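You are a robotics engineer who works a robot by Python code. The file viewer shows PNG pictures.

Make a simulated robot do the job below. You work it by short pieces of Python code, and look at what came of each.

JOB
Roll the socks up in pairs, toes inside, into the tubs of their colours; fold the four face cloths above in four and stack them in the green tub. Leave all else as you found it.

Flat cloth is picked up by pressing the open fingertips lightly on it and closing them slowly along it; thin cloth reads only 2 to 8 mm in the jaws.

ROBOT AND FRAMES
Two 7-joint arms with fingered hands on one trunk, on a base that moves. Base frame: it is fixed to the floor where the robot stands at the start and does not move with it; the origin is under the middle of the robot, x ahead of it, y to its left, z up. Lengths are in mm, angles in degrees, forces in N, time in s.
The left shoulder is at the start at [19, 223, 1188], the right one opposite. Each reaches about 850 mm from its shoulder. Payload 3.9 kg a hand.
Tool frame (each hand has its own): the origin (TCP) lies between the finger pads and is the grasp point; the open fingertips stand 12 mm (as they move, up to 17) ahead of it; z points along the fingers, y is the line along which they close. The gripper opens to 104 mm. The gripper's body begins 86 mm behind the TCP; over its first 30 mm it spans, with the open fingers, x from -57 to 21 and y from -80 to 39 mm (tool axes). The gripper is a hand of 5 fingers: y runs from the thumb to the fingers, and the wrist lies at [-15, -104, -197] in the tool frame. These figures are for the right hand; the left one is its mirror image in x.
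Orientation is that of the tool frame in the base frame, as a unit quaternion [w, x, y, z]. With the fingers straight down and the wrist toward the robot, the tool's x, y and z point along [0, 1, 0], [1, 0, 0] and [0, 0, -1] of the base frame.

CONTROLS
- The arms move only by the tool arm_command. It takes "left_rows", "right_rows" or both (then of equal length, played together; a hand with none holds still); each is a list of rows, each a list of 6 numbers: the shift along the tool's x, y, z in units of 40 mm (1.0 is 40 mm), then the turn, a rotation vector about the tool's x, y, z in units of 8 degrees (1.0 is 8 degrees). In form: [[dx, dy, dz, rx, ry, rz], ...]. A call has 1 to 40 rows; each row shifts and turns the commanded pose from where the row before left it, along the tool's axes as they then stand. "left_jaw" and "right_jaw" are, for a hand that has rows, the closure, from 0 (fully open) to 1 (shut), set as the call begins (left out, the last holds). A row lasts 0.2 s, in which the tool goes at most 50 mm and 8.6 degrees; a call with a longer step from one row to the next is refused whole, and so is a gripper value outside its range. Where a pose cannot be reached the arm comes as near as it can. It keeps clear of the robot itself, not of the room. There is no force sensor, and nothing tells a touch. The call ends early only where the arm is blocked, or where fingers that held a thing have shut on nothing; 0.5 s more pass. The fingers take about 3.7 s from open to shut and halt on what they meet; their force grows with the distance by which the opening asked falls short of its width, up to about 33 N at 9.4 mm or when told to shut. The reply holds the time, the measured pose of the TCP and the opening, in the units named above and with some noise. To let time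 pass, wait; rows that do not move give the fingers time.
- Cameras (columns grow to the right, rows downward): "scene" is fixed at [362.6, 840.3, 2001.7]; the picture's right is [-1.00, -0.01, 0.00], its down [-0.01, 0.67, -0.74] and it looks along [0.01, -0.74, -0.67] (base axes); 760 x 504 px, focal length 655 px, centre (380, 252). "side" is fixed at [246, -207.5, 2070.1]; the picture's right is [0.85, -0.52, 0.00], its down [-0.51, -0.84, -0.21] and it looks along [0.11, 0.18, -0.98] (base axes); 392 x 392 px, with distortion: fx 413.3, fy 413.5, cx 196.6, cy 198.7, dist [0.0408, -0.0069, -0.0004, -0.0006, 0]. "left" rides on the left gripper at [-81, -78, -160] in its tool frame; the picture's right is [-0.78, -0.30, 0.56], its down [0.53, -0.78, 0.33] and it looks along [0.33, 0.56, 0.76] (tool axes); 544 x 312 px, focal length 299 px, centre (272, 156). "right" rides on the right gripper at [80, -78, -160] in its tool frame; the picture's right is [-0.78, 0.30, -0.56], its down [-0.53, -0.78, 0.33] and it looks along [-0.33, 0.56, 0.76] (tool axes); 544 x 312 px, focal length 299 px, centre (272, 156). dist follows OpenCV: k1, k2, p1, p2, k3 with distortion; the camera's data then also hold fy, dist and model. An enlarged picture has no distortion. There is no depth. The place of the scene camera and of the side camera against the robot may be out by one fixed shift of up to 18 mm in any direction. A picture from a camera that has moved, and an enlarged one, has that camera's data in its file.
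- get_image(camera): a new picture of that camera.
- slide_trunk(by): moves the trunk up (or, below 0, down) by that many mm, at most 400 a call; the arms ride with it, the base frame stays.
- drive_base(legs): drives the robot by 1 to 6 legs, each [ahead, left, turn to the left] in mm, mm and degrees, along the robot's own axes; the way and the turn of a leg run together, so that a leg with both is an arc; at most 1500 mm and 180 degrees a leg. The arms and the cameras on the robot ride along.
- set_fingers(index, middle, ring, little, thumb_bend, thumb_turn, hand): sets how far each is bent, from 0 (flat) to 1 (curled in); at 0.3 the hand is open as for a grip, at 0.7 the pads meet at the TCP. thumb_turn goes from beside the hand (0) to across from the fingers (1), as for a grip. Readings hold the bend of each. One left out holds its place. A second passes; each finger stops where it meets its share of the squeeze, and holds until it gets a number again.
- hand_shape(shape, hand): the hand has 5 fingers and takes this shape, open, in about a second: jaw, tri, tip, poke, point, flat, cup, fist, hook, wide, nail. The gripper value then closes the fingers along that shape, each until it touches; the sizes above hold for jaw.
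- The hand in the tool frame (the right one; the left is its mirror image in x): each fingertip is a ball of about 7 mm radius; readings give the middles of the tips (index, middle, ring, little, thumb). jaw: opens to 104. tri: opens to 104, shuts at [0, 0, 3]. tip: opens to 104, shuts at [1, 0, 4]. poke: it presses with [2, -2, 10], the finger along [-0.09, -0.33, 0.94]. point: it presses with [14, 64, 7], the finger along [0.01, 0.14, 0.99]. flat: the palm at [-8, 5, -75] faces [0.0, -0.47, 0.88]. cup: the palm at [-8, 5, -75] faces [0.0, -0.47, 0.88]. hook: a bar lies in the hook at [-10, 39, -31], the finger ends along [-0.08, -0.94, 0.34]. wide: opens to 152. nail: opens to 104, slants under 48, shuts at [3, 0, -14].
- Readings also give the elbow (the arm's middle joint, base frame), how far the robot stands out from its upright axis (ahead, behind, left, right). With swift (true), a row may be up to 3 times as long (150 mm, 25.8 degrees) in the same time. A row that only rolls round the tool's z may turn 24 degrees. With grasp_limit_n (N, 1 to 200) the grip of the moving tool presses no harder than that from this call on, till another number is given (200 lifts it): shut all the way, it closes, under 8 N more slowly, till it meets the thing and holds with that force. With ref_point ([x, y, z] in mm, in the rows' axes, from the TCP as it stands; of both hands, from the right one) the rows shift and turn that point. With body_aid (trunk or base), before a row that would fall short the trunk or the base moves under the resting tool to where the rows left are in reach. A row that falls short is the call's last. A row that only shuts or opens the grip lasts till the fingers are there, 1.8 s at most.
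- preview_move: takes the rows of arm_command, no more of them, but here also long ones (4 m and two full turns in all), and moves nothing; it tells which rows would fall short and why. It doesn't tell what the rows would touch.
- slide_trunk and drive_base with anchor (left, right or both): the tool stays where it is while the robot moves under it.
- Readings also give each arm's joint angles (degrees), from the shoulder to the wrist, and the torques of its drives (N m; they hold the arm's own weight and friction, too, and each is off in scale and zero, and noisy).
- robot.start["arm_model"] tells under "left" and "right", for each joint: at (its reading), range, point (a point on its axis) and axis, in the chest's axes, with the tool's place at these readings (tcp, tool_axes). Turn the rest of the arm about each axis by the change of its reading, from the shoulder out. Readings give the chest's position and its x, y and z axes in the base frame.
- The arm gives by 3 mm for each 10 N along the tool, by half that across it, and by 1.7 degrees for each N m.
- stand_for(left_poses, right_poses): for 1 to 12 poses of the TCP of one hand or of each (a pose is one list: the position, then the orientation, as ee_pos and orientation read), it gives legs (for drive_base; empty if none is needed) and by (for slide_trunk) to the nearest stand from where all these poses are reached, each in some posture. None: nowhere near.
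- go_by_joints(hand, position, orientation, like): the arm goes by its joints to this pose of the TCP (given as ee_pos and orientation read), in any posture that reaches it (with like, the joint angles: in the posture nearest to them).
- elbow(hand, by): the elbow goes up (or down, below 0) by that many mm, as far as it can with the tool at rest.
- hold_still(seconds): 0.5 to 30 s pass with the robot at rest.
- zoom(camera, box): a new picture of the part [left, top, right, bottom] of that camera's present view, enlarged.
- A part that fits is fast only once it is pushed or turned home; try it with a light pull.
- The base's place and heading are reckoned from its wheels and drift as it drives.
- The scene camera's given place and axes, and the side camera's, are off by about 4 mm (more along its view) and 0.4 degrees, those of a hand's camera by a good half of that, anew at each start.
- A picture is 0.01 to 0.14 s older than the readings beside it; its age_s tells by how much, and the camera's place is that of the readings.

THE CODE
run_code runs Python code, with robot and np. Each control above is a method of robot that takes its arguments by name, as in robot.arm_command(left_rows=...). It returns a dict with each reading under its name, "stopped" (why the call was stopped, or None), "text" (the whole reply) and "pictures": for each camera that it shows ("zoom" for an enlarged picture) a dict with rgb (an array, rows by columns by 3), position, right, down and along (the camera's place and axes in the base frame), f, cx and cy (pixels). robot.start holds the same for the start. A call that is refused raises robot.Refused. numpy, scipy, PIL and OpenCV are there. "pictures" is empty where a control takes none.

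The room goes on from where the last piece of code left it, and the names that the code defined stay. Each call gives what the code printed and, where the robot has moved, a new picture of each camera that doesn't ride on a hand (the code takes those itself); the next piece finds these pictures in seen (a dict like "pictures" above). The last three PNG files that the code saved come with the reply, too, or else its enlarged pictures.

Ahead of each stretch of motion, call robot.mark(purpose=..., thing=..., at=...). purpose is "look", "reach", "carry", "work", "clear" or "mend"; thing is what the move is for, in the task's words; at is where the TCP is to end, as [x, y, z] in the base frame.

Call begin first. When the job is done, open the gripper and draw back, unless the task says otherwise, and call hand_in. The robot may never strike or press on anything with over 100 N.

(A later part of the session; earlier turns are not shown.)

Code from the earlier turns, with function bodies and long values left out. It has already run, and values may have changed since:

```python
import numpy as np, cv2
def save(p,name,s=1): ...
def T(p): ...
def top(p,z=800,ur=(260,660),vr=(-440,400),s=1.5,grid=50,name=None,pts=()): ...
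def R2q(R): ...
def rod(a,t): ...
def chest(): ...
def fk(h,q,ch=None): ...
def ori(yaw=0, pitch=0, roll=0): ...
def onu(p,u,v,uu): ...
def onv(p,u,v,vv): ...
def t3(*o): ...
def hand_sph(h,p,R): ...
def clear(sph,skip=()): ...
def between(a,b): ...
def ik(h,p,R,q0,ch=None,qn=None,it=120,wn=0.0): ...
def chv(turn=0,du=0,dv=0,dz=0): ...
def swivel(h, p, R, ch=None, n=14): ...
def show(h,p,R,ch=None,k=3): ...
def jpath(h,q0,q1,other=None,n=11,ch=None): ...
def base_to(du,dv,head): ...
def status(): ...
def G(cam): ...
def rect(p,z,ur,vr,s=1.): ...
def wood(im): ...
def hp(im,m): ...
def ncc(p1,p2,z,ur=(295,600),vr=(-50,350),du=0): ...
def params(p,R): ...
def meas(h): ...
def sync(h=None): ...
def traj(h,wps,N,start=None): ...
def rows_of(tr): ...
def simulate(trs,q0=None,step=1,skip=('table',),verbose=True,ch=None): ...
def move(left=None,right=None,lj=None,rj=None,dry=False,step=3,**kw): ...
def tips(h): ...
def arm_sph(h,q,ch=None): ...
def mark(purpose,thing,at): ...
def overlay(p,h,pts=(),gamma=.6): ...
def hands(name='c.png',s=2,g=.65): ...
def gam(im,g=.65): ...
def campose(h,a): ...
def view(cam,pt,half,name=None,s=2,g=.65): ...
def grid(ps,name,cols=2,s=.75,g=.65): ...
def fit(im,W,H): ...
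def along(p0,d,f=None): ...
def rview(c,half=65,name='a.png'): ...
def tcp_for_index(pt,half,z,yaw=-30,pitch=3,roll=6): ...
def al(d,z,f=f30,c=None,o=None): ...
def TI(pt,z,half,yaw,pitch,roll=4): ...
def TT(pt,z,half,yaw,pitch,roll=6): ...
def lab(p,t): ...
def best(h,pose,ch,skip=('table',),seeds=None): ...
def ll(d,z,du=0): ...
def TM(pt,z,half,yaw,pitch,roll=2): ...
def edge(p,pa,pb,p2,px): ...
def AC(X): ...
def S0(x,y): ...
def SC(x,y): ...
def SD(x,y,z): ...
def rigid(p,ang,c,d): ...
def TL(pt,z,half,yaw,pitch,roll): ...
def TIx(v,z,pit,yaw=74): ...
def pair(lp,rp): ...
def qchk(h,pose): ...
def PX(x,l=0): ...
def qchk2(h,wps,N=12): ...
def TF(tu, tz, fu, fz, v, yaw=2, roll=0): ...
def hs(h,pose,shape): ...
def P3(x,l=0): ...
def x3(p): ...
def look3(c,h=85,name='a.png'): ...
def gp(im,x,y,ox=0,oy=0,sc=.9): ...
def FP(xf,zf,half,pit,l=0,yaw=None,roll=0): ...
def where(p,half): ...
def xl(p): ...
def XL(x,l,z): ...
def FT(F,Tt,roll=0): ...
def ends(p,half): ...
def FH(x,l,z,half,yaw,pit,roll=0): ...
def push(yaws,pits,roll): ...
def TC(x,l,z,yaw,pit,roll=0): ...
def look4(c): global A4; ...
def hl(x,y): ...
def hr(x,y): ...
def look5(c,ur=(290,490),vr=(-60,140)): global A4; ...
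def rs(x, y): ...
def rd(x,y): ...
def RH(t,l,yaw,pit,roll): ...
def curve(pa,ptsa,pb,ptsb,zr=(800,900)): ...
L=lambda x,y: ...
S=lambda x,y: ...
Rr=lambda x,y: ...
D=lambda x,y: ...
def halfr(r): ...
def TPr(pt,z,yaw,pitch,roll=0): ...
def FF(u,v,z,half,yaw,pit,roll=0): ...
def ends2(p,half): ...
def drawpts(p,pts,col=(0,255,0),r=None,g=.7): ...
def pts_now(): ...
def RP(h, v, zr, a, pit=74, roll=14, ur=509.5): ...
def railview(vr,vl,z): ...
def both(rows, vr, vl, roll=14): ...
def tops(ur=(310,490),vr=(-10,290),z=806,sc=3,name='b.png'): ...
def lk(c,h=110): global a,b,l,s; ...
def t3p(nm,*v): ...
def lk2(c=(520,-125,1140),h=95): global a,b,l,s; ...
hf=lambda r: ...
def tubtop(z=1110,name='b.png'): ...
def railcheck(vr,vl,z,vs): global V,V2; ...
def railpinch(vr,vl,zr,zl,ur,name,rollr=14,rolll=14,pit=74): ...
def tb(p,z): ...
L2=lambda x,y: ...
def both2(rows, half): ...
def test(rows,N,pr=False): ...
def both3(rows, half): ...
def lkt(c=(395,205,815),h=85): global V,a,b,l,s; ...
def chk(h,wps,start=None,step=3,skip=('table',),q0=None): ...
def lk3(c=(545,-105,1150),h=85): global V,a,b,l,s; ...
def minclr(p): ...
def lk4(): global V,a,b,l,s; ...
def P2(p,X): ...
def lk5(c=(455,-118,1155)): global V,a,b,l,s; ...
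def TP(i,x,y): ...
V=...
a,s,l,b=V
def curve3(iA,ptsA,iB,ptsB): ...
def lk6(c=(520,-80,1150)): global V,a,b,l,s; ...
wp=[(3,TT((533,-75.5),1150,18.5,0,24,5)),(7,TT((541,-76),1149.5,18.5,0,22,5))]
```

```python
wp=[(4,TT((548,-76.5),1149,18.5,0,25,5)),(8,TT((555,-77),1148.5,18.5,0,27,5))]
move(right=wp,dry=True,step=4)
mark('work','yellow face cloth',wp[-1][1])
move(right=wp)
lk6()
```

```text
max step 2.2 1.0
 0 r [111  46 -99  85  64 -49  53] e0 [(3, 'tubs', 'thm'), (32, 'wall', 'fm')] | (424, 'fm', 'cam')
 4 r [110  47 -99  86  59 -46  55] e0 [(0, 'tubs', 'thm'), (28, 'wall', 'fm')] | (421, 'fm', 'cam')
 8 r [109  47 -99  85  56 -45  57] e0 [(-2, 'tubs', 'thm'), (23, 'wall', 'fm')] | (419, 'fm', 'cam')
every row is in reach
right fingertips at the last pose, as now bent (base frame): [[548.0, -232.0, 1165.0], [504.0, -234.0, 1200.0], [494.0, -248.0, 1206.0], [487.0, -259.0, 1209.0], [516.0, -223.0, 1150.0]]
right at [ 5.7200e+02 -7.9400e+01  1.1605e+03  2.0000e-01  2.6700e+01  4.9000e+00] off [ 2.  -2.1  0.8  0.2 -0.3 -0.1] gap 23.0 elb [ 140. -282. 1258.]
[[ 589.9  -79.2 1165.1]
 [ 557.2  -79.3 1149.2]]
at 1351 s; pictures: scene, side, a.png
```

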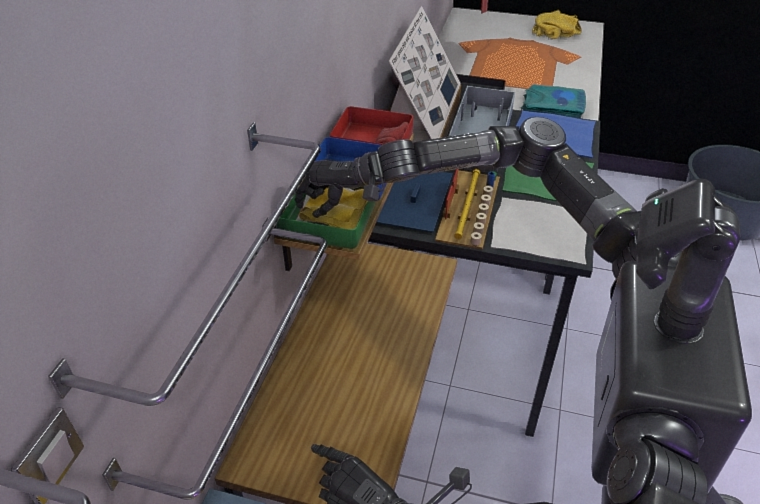

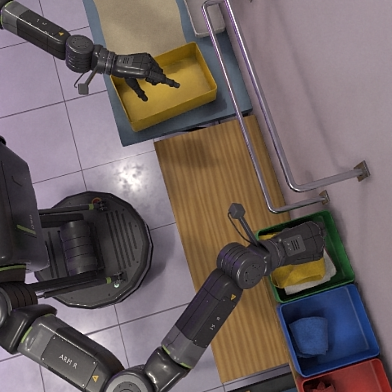

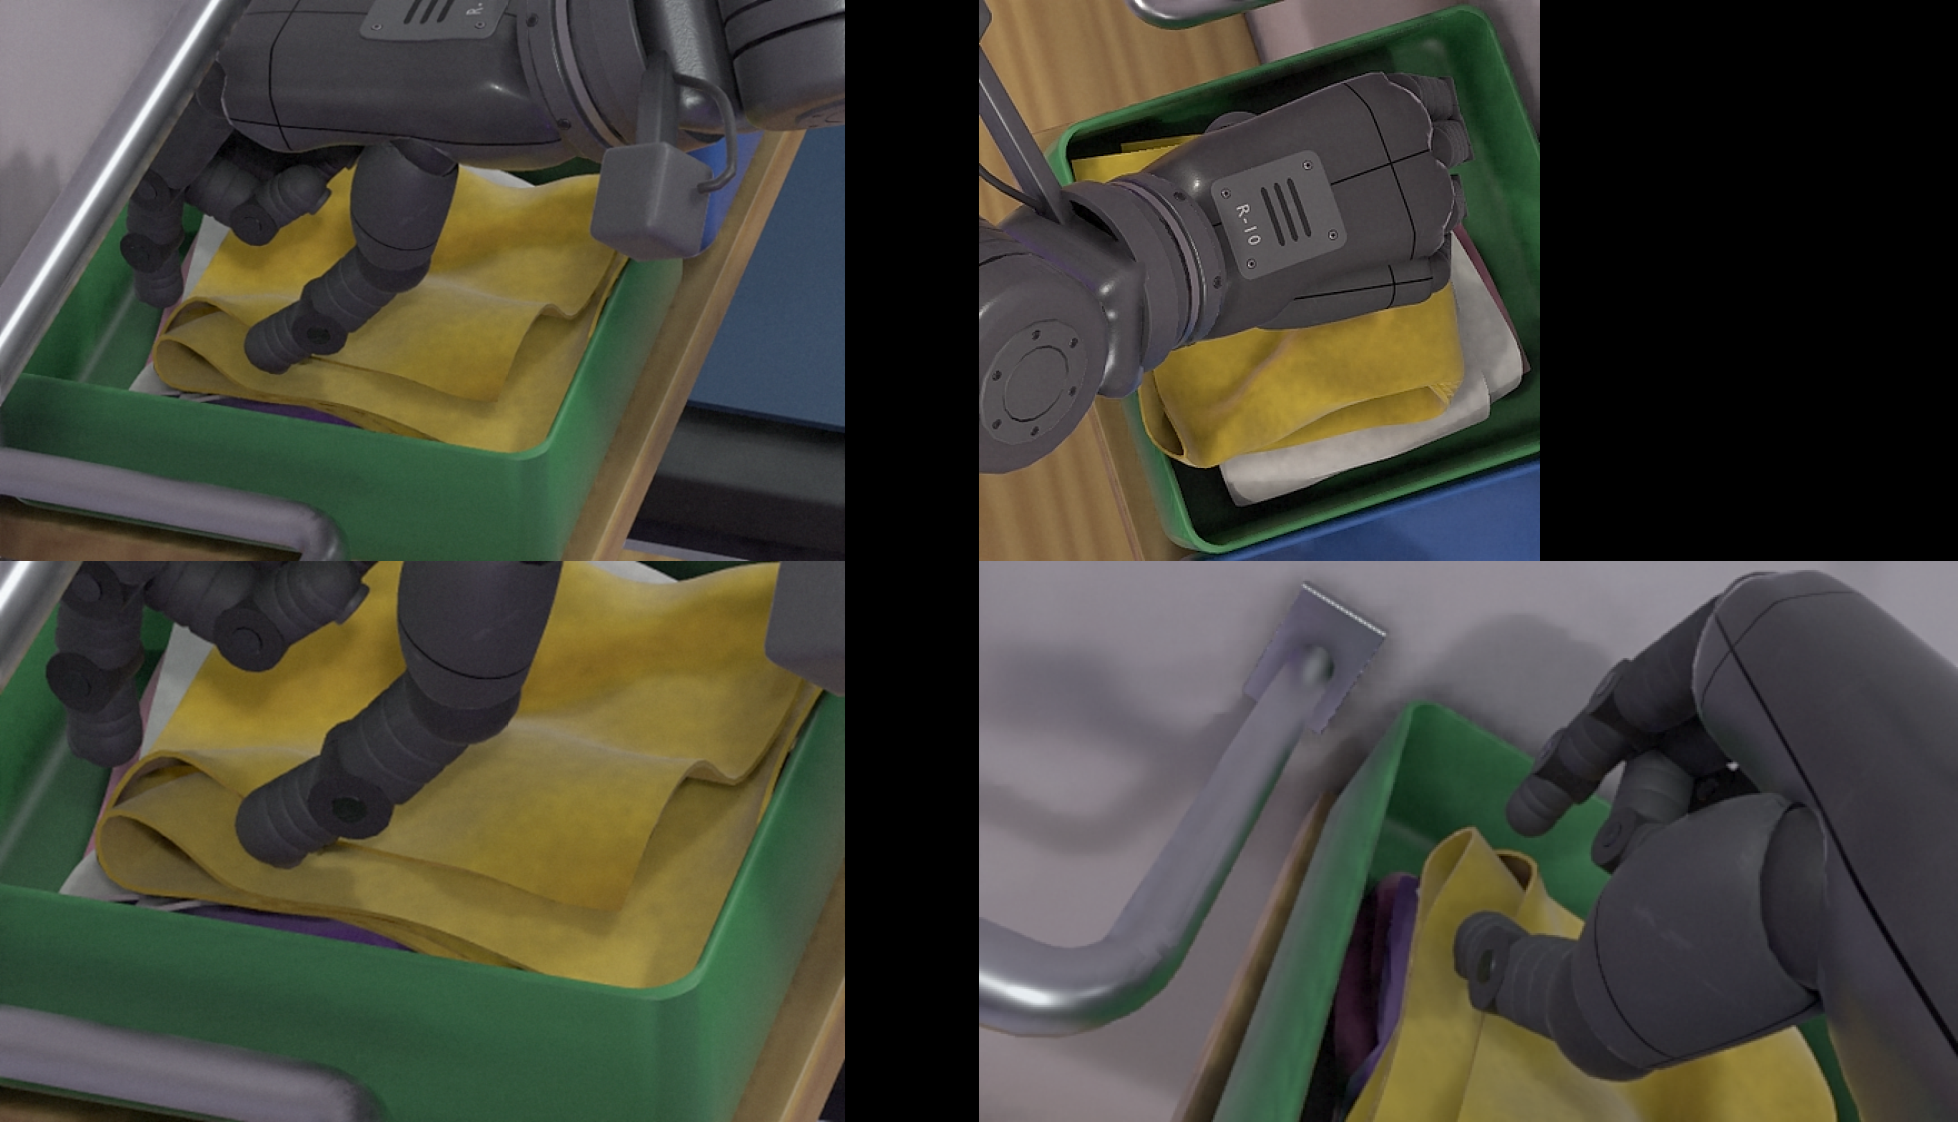

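```python
V=[view('scene',(515,-160,1150),65,s=1),view('side',(515,-165,1150),75,s=1),view('right',(500,-150,1150),70,s=1),view('side',(470,-165,1155),35,s=1)]
grid(V,'a.png',cols=2,s=.9,g=.7);a,s,l,b=V
save(np.array(top(view('side',(530,-125,1150),125,s=1.5),z=1150,ur=(420,650),vr=(-225,-25),s=4,grid=20)),'b.png')
```

```text
at 1355 s; pictures: a.png, b.png
```

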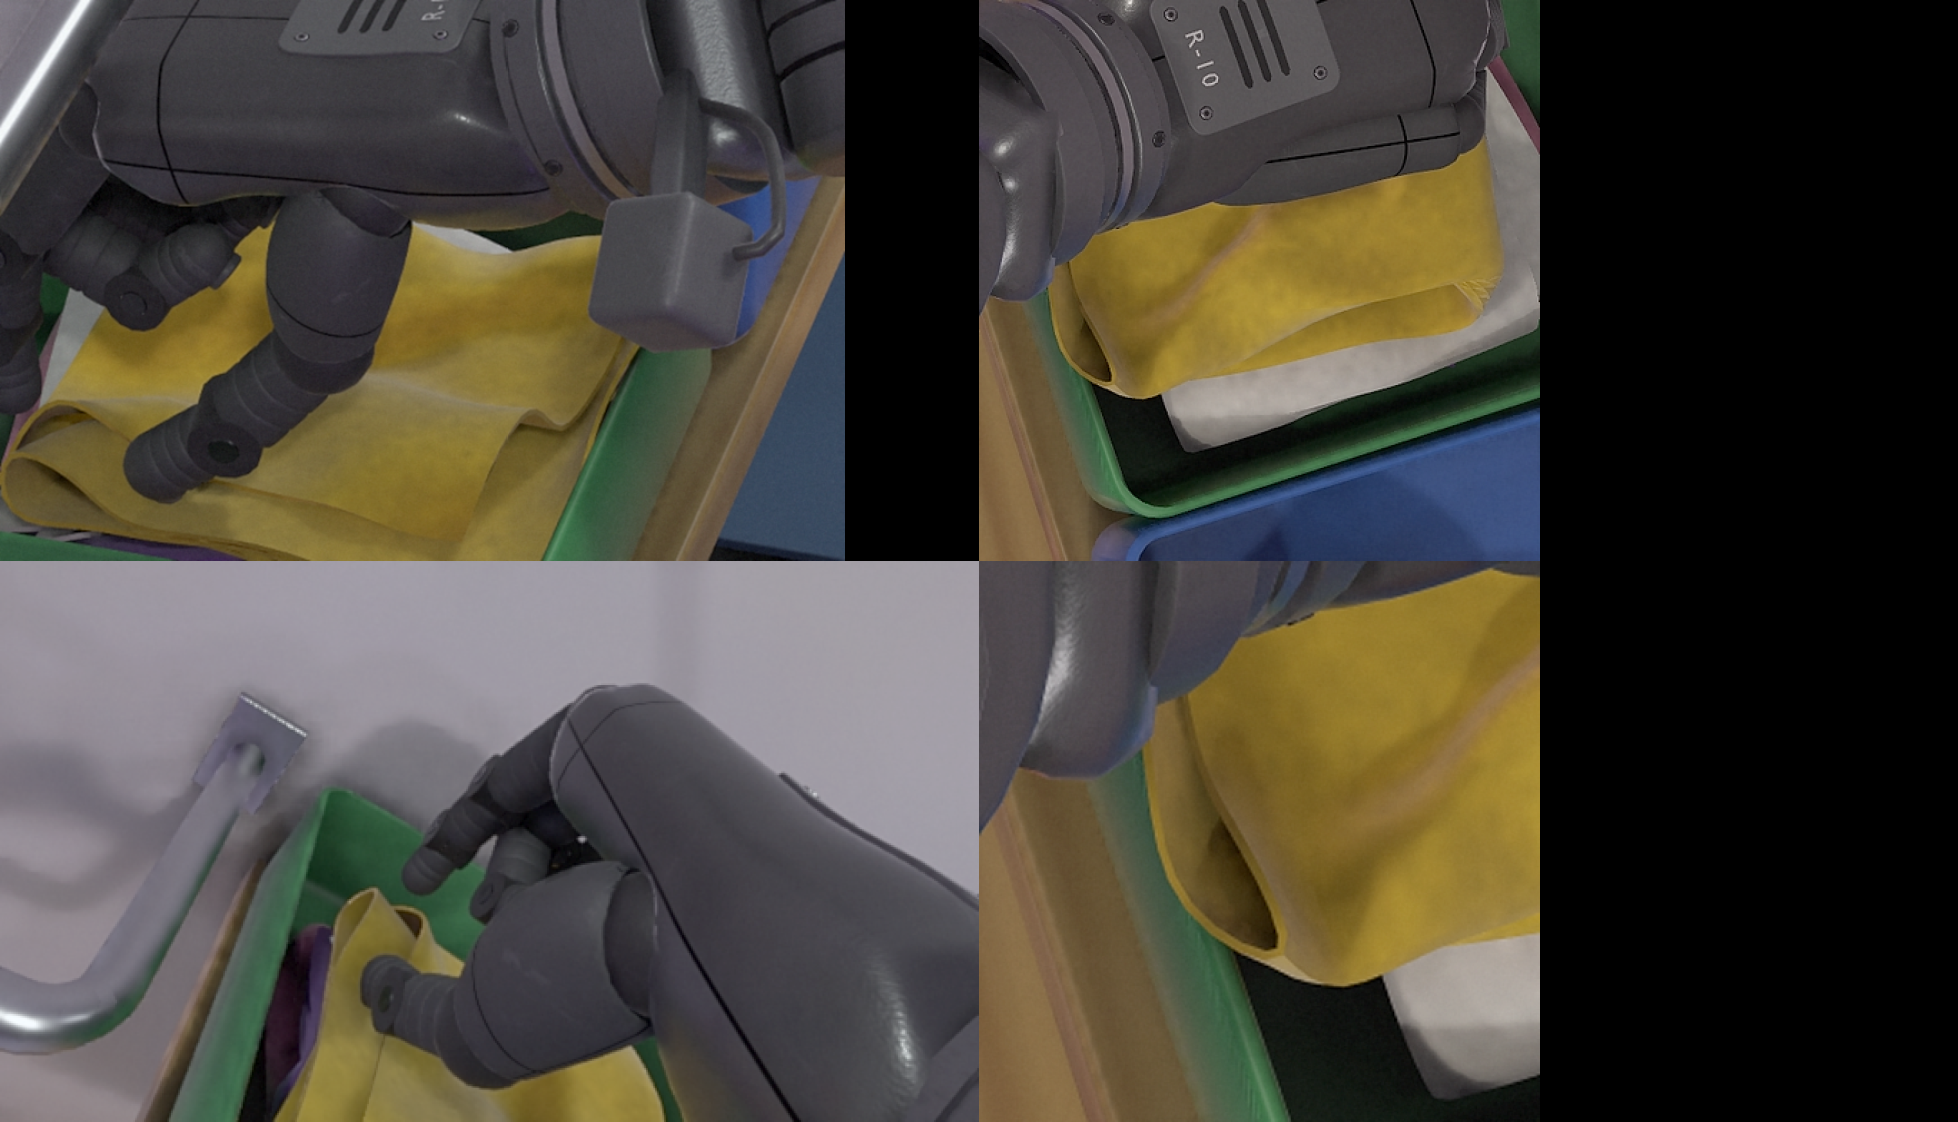

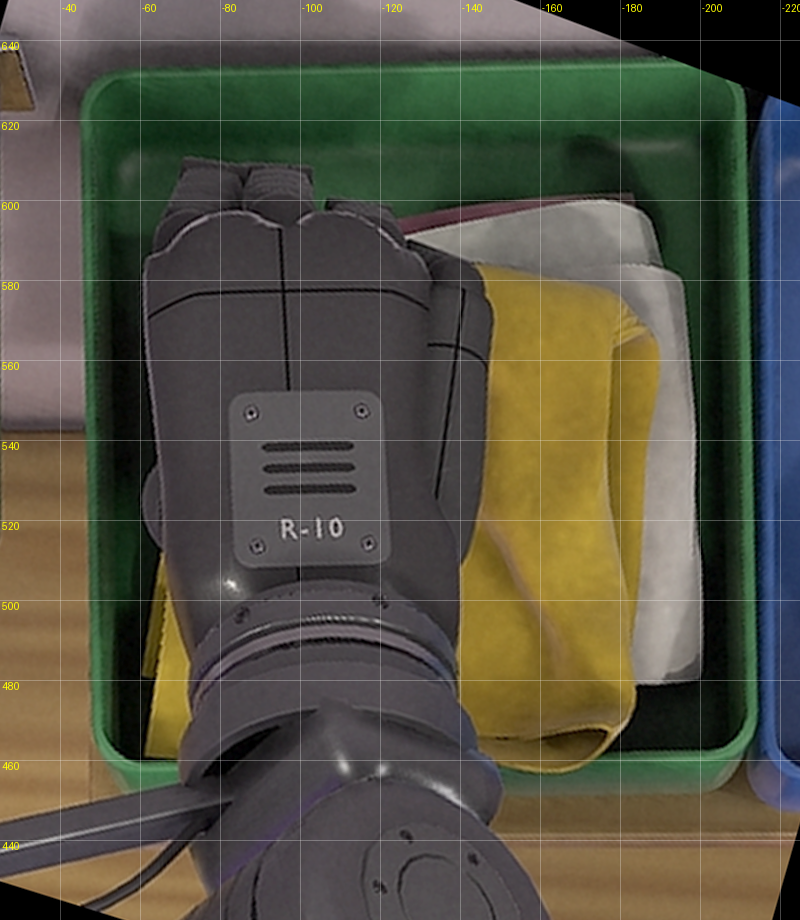

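```python
wp=[(3,TT((555,-78),1168,18.5,0,28,5)),(7,TT((535,-130),1186,18.5,0,26,5)),(10,TT((522,-160),1180,18.5,0,24,5))]
move(right=wp,dry=True,step=3)
mark('reach','yellow face cloth',wp[-1][1])
move(right=wp)
V=[view('scene',(520,-130,1150),80,s=1),view('side',(515,-125,1155),105,s=1),view('right',(520,-120,1145),80,s=1),view('scene',(490,-165,1155),45,s=1)]
grid(V,'a.png',cols=2,s=.9,g=.7);a,s,l,b=V;print(tips('right')[[0,4]])
```

```text
max step 18.7 0.8
 0 r [109  47 -99  85  56 -45  57] e0 [(-2, 'tubs', 'thm'), (23, 'wall', 'fm')] | (420, 'fm', 'cam')
 3 r [110  47 -98  85  57 -45  56] e0 [(16, 'tubs', 'thm'), (24, 'wall', 'fm')] | (428, 'fm', 'cam')
 6 r [113  51 -98  85  64 -46  48] e0 [(34, 'tubs', 'thm'), (37, 'wall', 'fm')] | (469, 'fm', 'cam')
 9 r [114  56 -98  85  71 -47  40] e0 [(33, 'tubs', 'thm'), (51, 'wall', 'fm')] | (505, 'fm', 'cam')
10 r [114  57 -98  85  72 -47  39] e0 [(32, 'tubs', 'thm'), (53, 'wall', 'fm')] | (509, 'fm', 'cam')
every row is in reach
right fingertips at the last pose, as now bent (base frame): [[495.0, -303.0, 1195.0], [453.0, -306.0, 1232.0], [443.0, -320.0, 1238.0], [437.0, -331.0, 1242.0], [462.0, -294.0, 1181.0]]
right at [ 539.4 -162.8 1191.6    0.    24.     4.9] off [ 1.8 -2.6  1.2  0.   0.  -0.1] gap 23.0 elb [  96. -319. 1261.]
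[[ 557.4 -162.7 1195.4]
 [ 524.1 -162.8 1181. ]]
at 1360 s; pictures: scene, side, a.png
```

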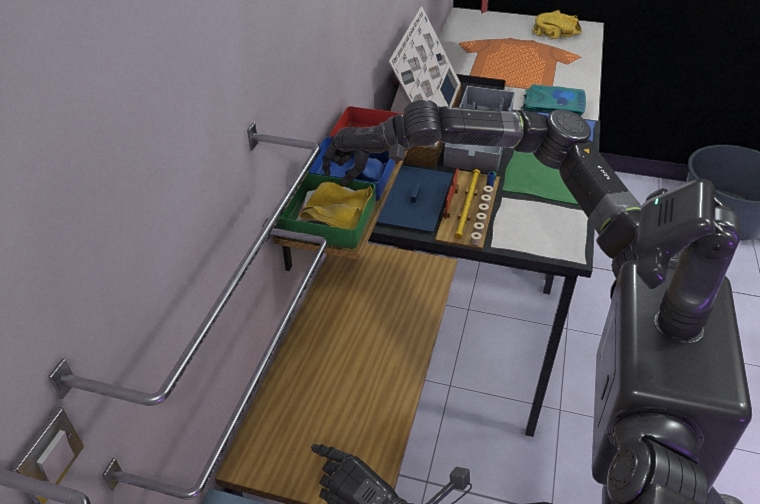

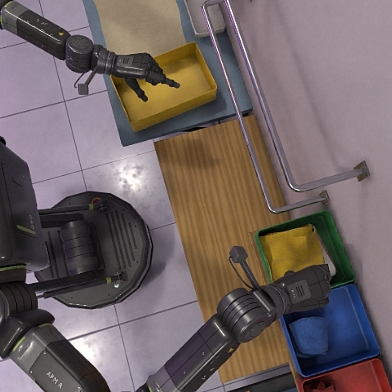

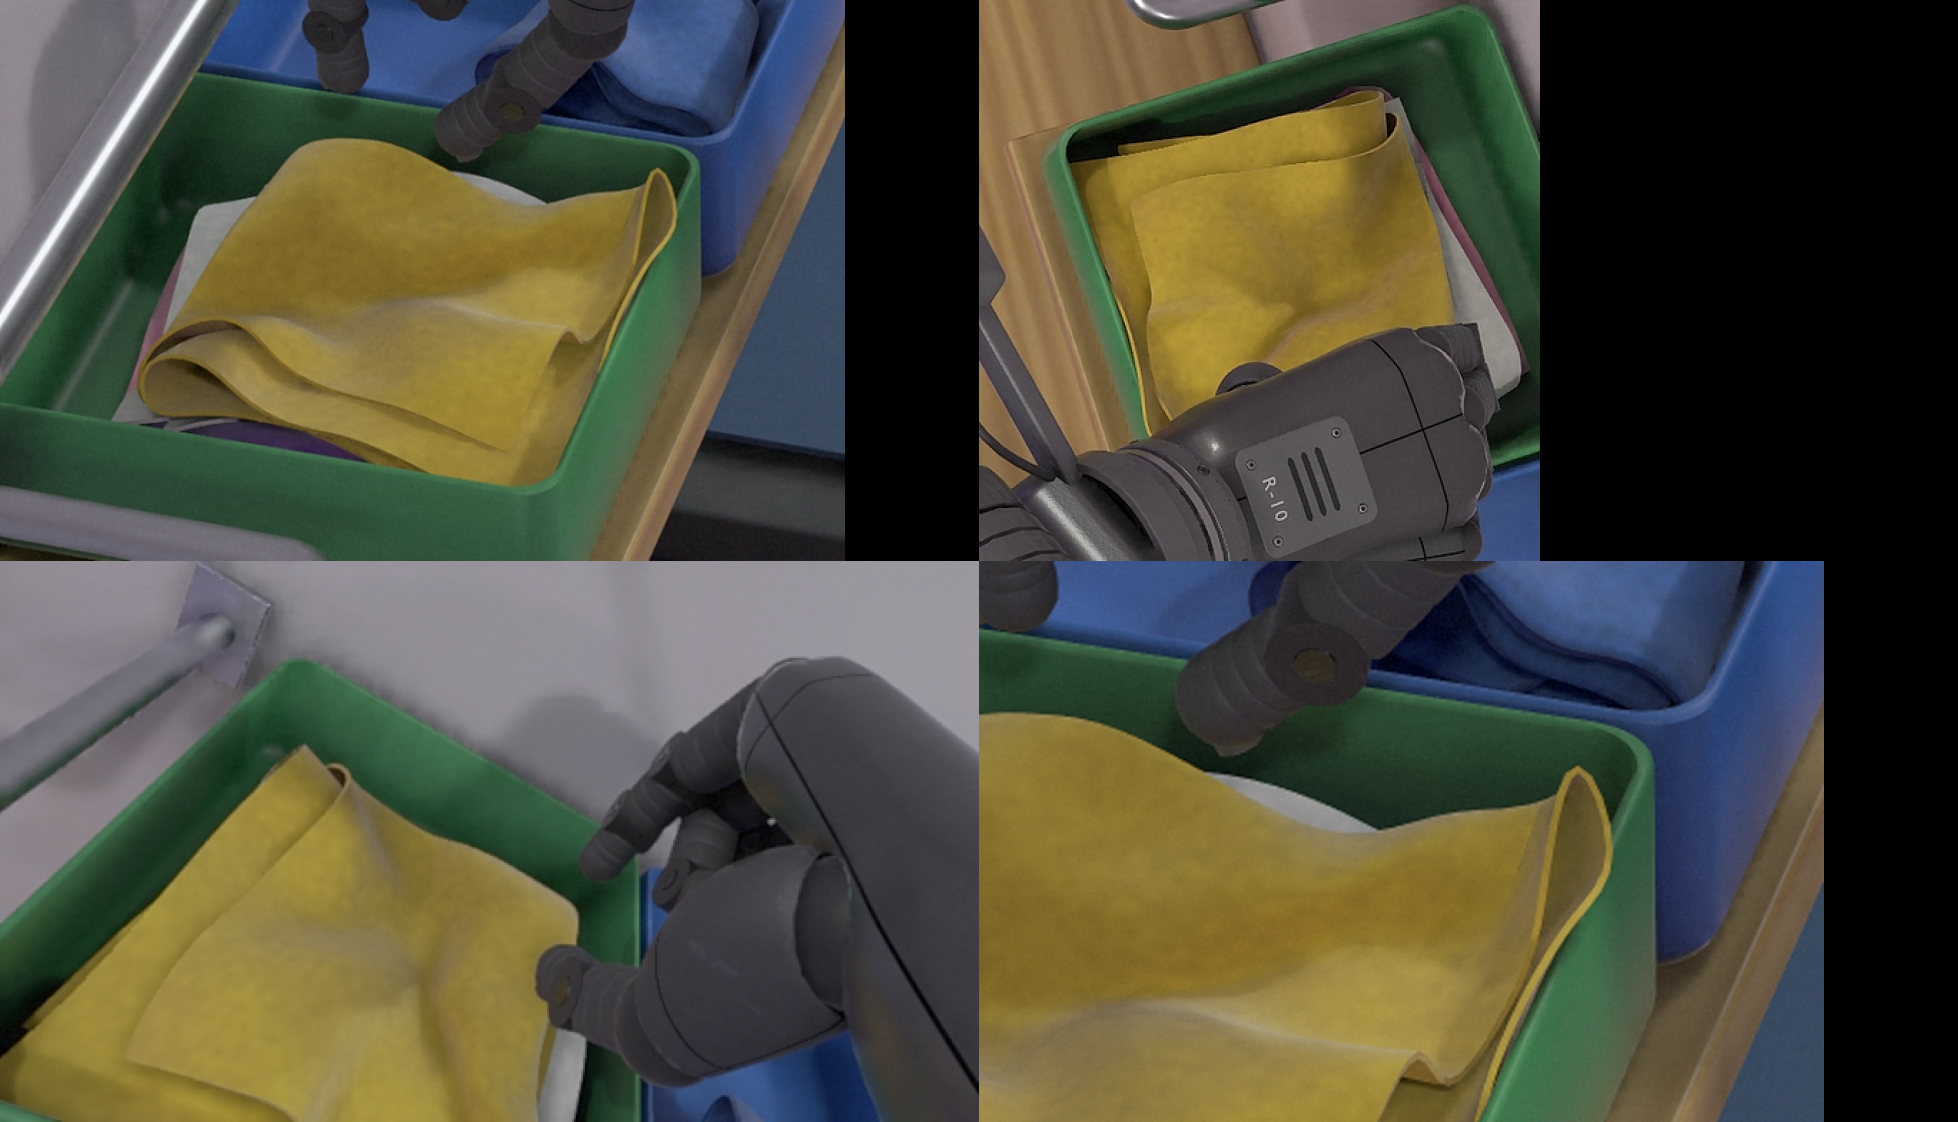

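```python
def onv(i,x,y,v):
    p,px,py=TP(i,x,y)
    d=np.array(p['along'])+np.array(p['right'])*(px-p['cx'])/p['f']+np.array(p['down'])*(py-p['cy'])/p['f']
    o=T(np.array(p['position']));e=T(np.array(p['position'])+d)-o
    return (o+e*(v-o[1])/e[1]).round(1)
print('thumb check',onv(0,460,132,-162.8),'index',onv(0,343,68,-162.7))
for q in [(270,180),(300,148),(350,139),(400,146),(450,170),(500,192),(540,204),(600,194),(640,189),(657,170)]:
    print(q,onv(0,*q,-172),onv(0,*q,-178))
t3p('outer corner',TP(0,512,450),TP(1,1131,203),TP(2,126,1060))
t3p('left loop top',TP(0,190,328),TP(2,304,746))
```

```text
thumb check [ 519.5 -162.8 1181.2] index [ 553.9 -162.7 1197.3]
(270, 180) [ 583.4 -172.  1145.2] [ 585.9 -178.  1140.4]
(300, 148) [ 573.  -172.  1158.9] [ 575.4 -178.  1154.2]
(350, 139) [ 557.1 -172.  1165.1] [ 559.4 -178.  1160.5]
(400, 146) [ 541.6 -172.  1165.6] [ 543.9 -178.  1160.9]
(450, 170) [ 526.6 -172.  1159.8] [ 528.8 -178.  1155.1]
(500, 192) [ 511.5 -172.  1154.8] [ 513.6 -178.  1150.1]
(540, 204) [ 499.3 -172.  1152.9] [ 501.4 -178.  1148.1]
(600, 194) [ 480.8 -172.  1160.1] [ 482.8 -178.  1155.4]
(640, 189) [ 468.7 -172.  1164.2] [ 470.5 -178.  1159.6]
(657, 170) [ 463.4 -172.  1172. ] [ 465.3 -178.  1167.4]
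outer corner [ 480.  -81. 1137.] [0.5, 0.9, 0.8]
left loop top [ 568.  -71. 1168.] [1.0, 1.0]
at 1360 s; pictures: none, as the robot has not moved
```

```python
wp=[(3,TT((518,-163),1163,18.5,0,25,5)),(5,TT((518,-163),1154,18.5,0,25,5)),(7,TT((521,-163.5),1152.5,18.5,0,26,5)),(12,TT((531,-165),1152.5,18.5,0,27,5))]
move(right=wp,dry=True,step=4)
mark('work','yellow face cloth',wp[-1][1])
move(right=wp)
def lk7():
    global a,s,l,b,V
    V=[view('scene',(520,-130,1150),80,s=1),view('side',(515,-125,1155),105,s=1),view('right',(520,-120,1145),80,s=1),view('scene',(490,-165,1155),45,s=1)]
    grid(V,'a.png',cols=2,s=.9,g=.7);a,s,l,b=V;print(tips('right')[[0,4]])
lk7()
```

```text
max step 7.4 0.6
 0 r [113  56 -97  85  71 -47  39] e0 [(32, 'tubs', 'thm'), (53, 'wall', 'fm')] | (509, 'fm', 'cam')
 4 r [111  59 -98  88  67 -44  42] e0 [(9, 'tubs', 'thm'), (58, 'wall', 'fm')] | (501, 'fm', 'cam')
 8 r [110  59 -98  88  65 -42  44] e0 [(2, 'tubs', 'thm'), (54, 'wall', 'fm')] | (499, 'fm', 'cam')
12 r [110  58 -98  87  65 -41  43] e0 [(2, 'tubs', 'thm'), (47, 'wall', 'fm')] | (500, 'fm', 'cam')
every row is in reach
right fingertips at the last pose, as now bent (base frame): [[502.0, -310.0, 1170.0], [457.0, -312.0, 1204.0], [447.0, -327.0, 1210.0], [441.0, -338.0, 1214.0], [469.0, -302.0, 1154.0]]
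right at [ 547.5 -168.1 1164.3   -0.    26.5    5.1] off [ 1.4 -2.8  0.6 -0.  -0.5  0.1] gap 23.0 elb [  94. -325. 1245.]
[[ 565.3 -168.  1168.8]
 [ 532.6 -168.  1153.1]]
at 1365 s; pictures: scene, side, a.png
```

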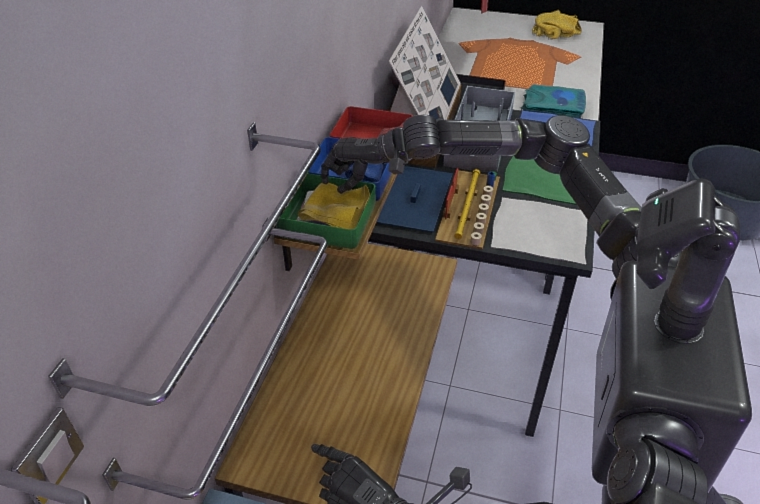

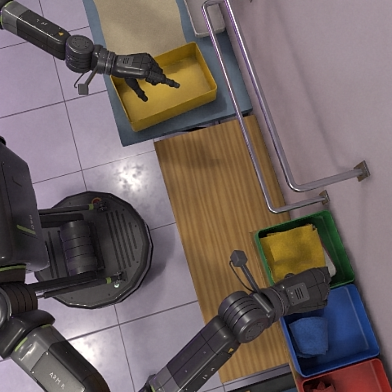

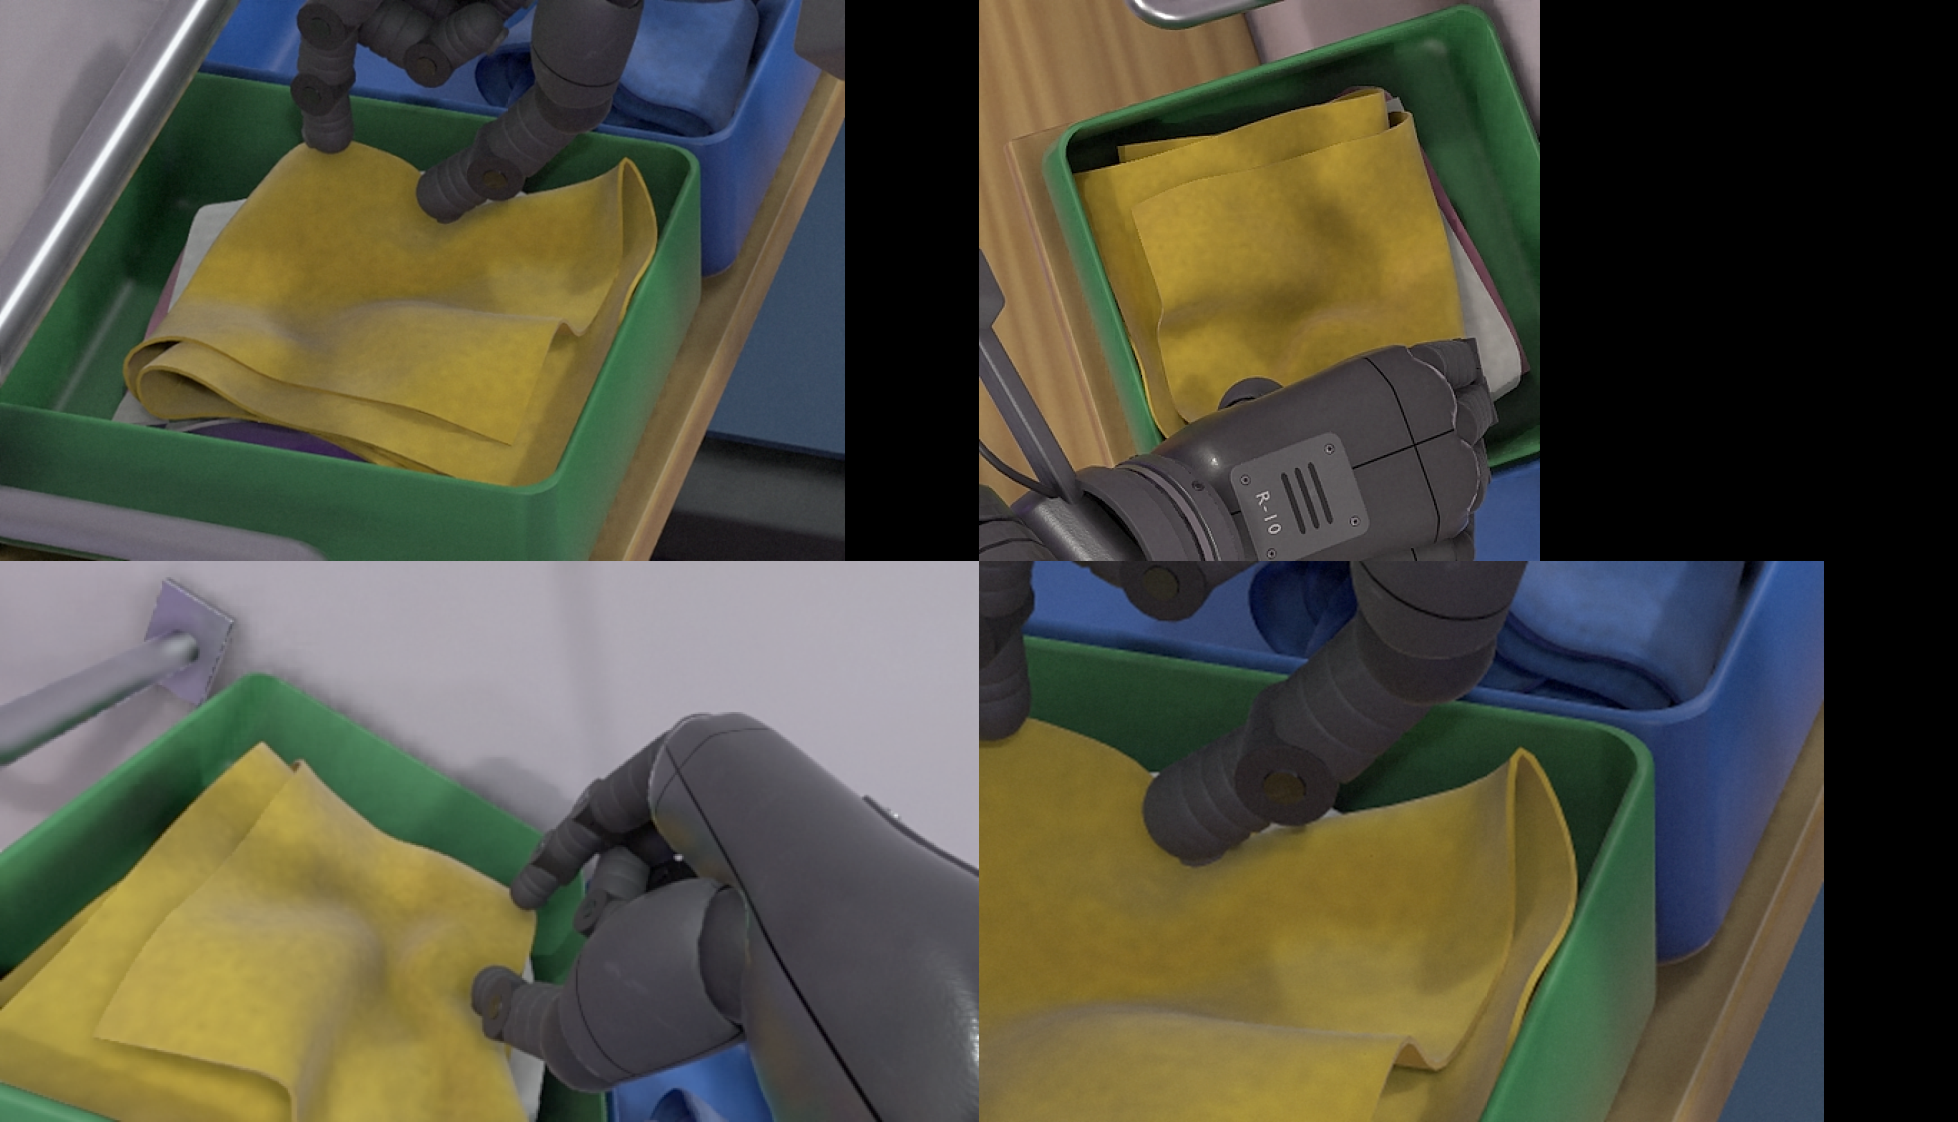

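```python
wp=[(6,TT((542,-166),1153,18.5,0,29,5)),(7,TT((542,-166),1155,18.5,0,29,5)),(11,TT((541,-165),1180,18.5,0,29,5))]
move(right=wp,dry=True,step=6)
mark('work','yellow face cloth',wp[-1][1])
move(right=wp)
lk7()
```

```text
max step 8.4 0.5
 0 r [109  58 -97  87  65 -41  43] e0 [(2, 'tubs', 'thm'), (47, 'wall', 'fm')] | (500, 'fm', 'cam')
 6 r [108  57 -97  85  63 -39  44] e0 [(1, 'tubs', 'thm'), (39, 'wall', 'fm')] | (499, 'fm', 'cam')
11 r [111  56 -96  84  66 -41  41] e0 [(28, 'tubs', 'thm'), (40, 'wall', 'fm')] | (509, 'fm', 'cam')
every row is in reach
right fingertips at the last pose, as now bent (base frame): [[511.0, -313.0, 1198.0], [465.0, -314.0, 1232.0], [455.0, -329.0, 1237.0], [448.0, -340.0, 1241.0], [479.0, -304.0, 1181.0]]
right at [ 5.5690e+02 -1.6820e+02  1.1934e+03  1.0000e-01  2.9000e+01  4.8000e+00] off [ 1.3 -2.9  1.6  0.1 -0.  -0.2] gap 23.0 elb [  98. -320. 1256.]
[[ 574.6 -168.  1198.7]
 [ 542.6 -168.2 1181.6]]
at 1370 s; pictures: scene, side, a.png
```

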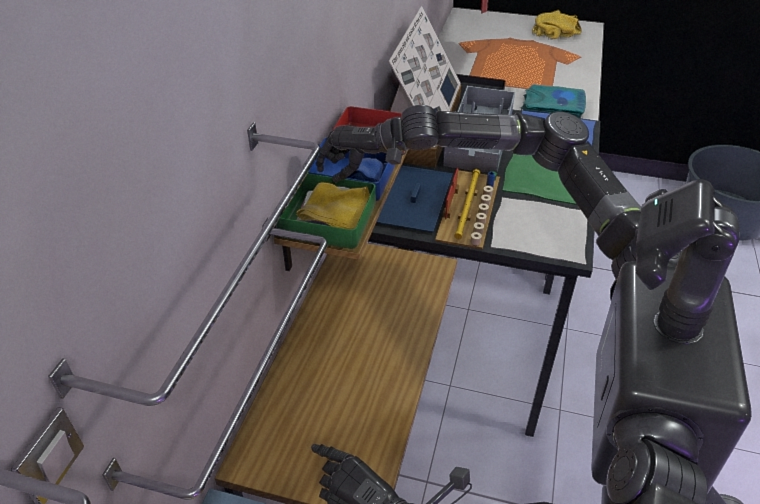

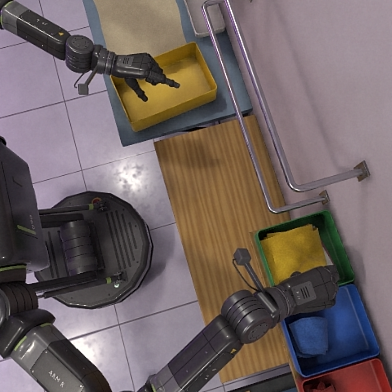

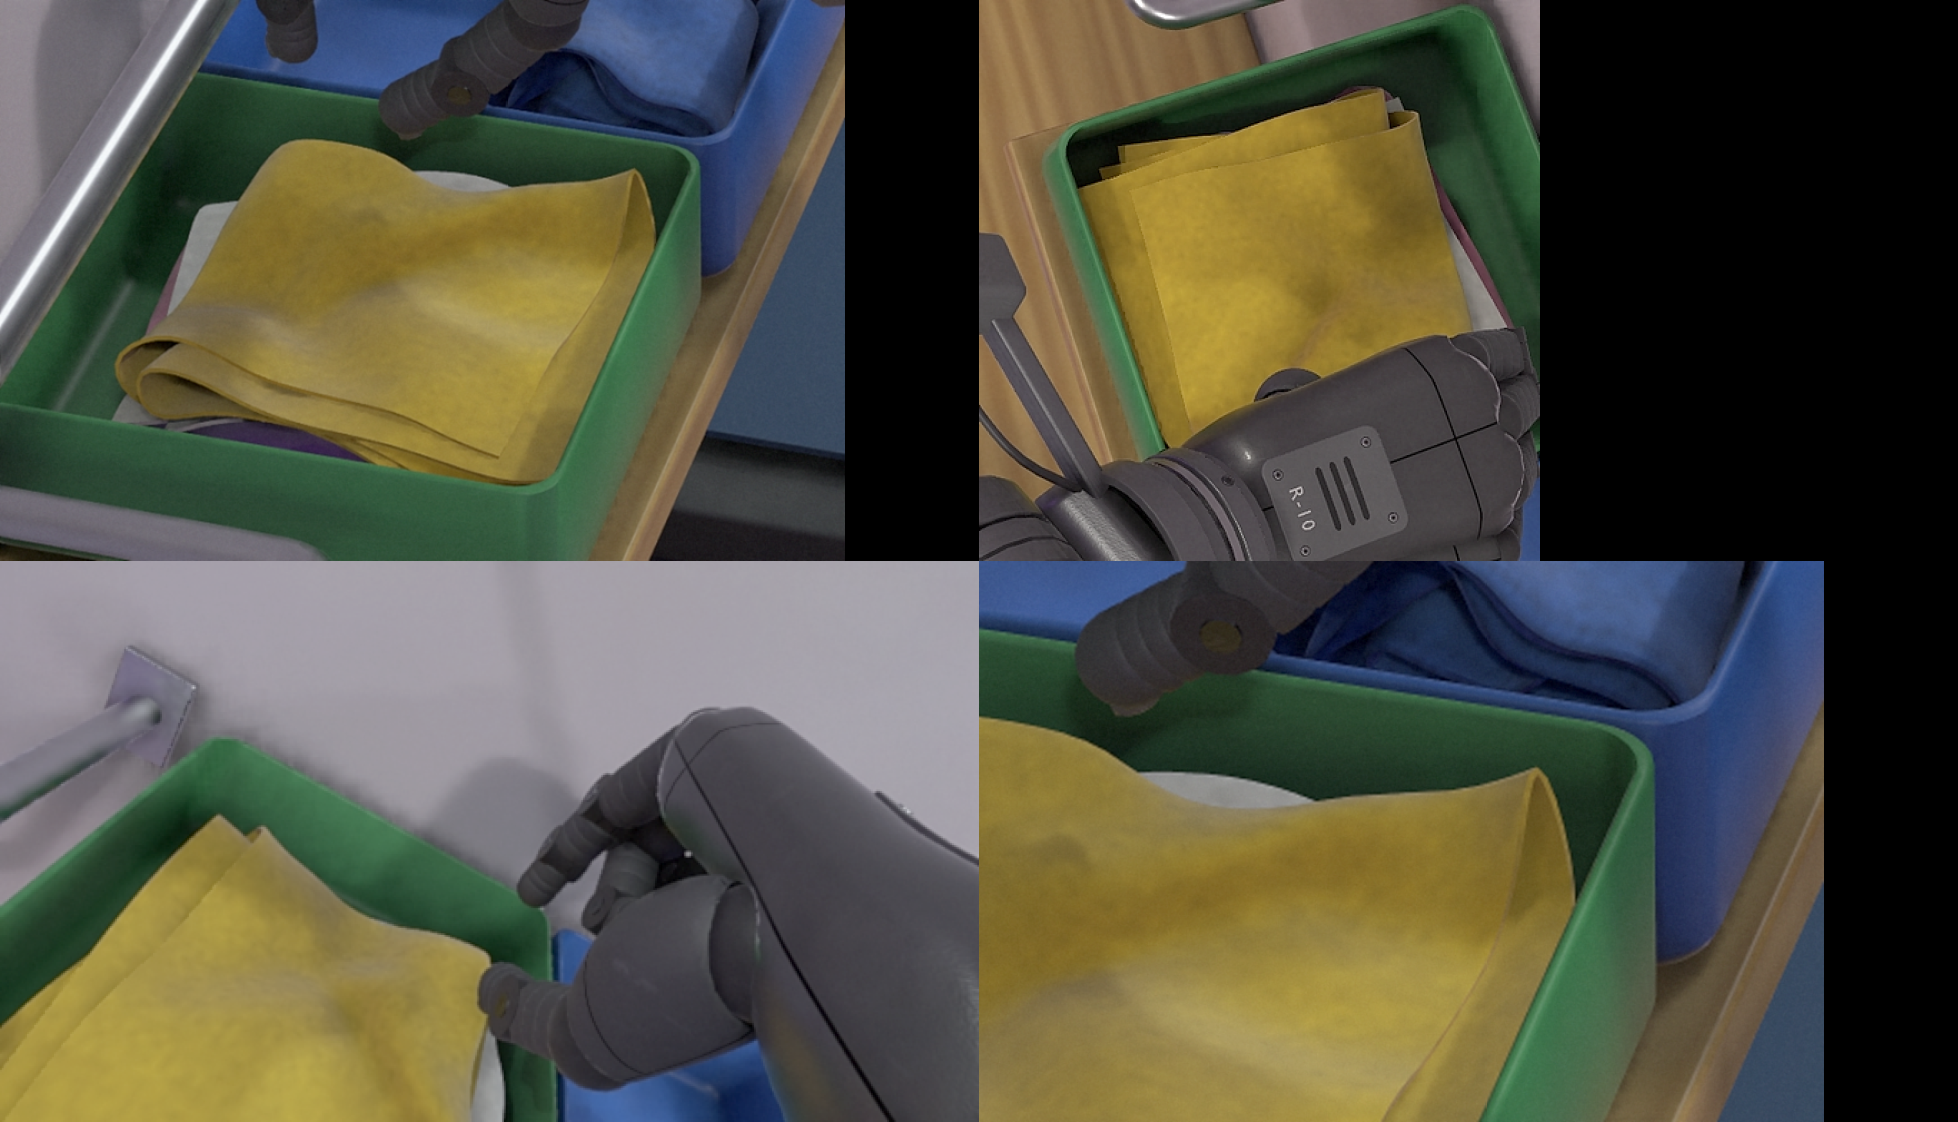

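```python
wp=[(4,[505,-172,1215,0,32,5]),(10,[385,-205,1215,0,38,5]),(16,[285,-240,1160,0,42,5])]
tr=move(right=wp,dry=True,step=2)
```

```text
max step 26.4 1.1
 0 r [112  56 -98  84  67 -41  41] e0 [(28, 'tubs', 'thm'), (40, 'wall', 'fm')] | (509, 'fm', 'cam')
 2 r [114  59 -97  88  65 -42  43] e0 [(38, 'tubs', 'thm'), (58, 'wall', 'fm')] | (513, 'fm', 'cam')
 4 r [116  65 -97  96  63 -44  46] e0 [(49, 'tubs', 'thm'), (93, 'wall', 'fm')] | (521, 'fm', 'cam')
 6 r [117  72 -96 105  60 -45  48] e0 [(63, 'tubs', 'thm'), (114, 'shelf', 'thm')] | (525, 'cam', 'cam')
 8 r [118  80 -95 114  58 -45  49] e0 [(95, 'tubs', 'thm'), (133, 'shelf', 'thm')] | (525, 'cam', 'cam')
10 r [119  88 -94 121  59 -46  47] e0 [(115, 'tubs', 'fm'), (159, 'shelf', 'thm')] | (530, 'cam', 'cam')
12 r [119  98 -94 128  60 -43  44] e0 [(128, 'tubs', 'fm'), (175, 'shelf', 'fm')] | (536, 'cam', 'cam')
14 r [118 109 -96 134  61 -38  39] e0 [(145, 'tubs', 'fm'), (179, 'shelf', 'fm')] | (543, 'cam', 'cam')
16 r [117 115 -97 136  62 -35  36] e0 [(156, 'tubs', 'fm'), (183, 'shelf', 'fm')] | (548, 'cam', 'cam')
every row is in reach
right fingertips at the last pose, as now bent (base frame): [[228.0, -312.0, 1171.0], [177.0, -312.0, 1194.0], [165.0, -326.0, 1197.0], [158.0, -337.0, 1200.0], [201.0, -305.0, 1147.0]]
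at 1372 s; pictures: scene, side
```

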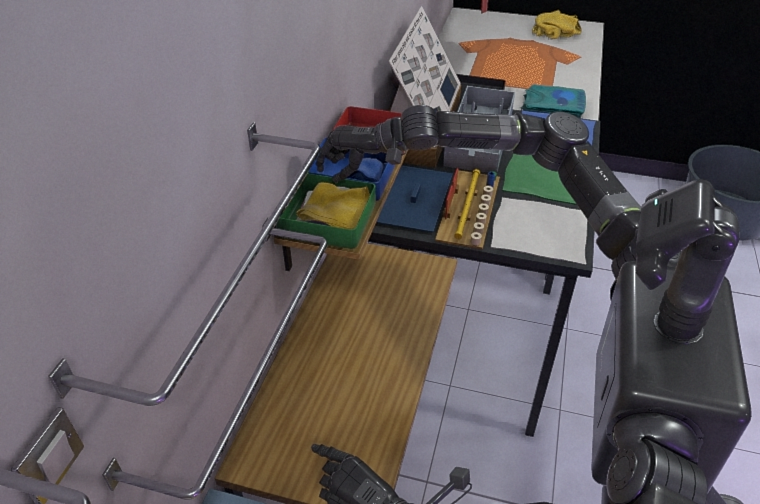

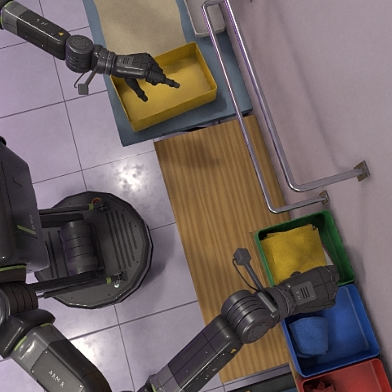

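```python
wp=[(4,[505,-172,1215,0,32,5]),(10,[390,-200,1218,0,38,5]),(15,[310,-220,1190,0,41,5])]
mark('clear','yellow face cloth',wp[-1][1])
move(right=wp,rj=0)
status()
V=[view('scene',(530,-125,1140),100,s=1),view('side',(530,-125,1150),115,s=1),view('right',(530,-125,1140),110,s=1),view('scene',(530,-300,1130),230,s=1)]
grid(V,'a.png',cols=2,s=.9,g=.7);a,s,l,b=V
save(np.array(top(view('side',(530,-125,1150),125,s=1.5),z=1145,ur=(420,650),vr=(-225,-25),s=4,grid=20)),'b.png')
```

```text
right at [ 3.1170e+02 -2.2170e+02  1.1917e+03 -3.0000e-01  4.0600e+01  5.1000e+00] off [ 1.7 -1.7  1.7 -0.3 -0.4  0.1] gap 90.7 elb [-143. -381. 1158.]
left tcp [ 345.6  400.  1031. ] gap 93.1 q [ 25  83 -37 130  13 -19  80] elb [ -55.  711. 1147.] [(110, 'tray', 'thm'), (124, 'lrail2', 'lit'), (178, 'ltable', 'thm')]
right tcp [ 311.7 -221.7 1191.7] gap 90.7 q [120 104 -95 133  60 -43  43] elb [-143. -381. 1158.] [(147, 'tubs', 'fm'), (186, 'shelf', 'fm'), (244, 'bracket', 'fm')]
t 1375.7 base [-112.4  165.8] -15.1 chest z 1190.4 stopped None
at 1377 s; pictures: scene, side, a.png, b.png
```

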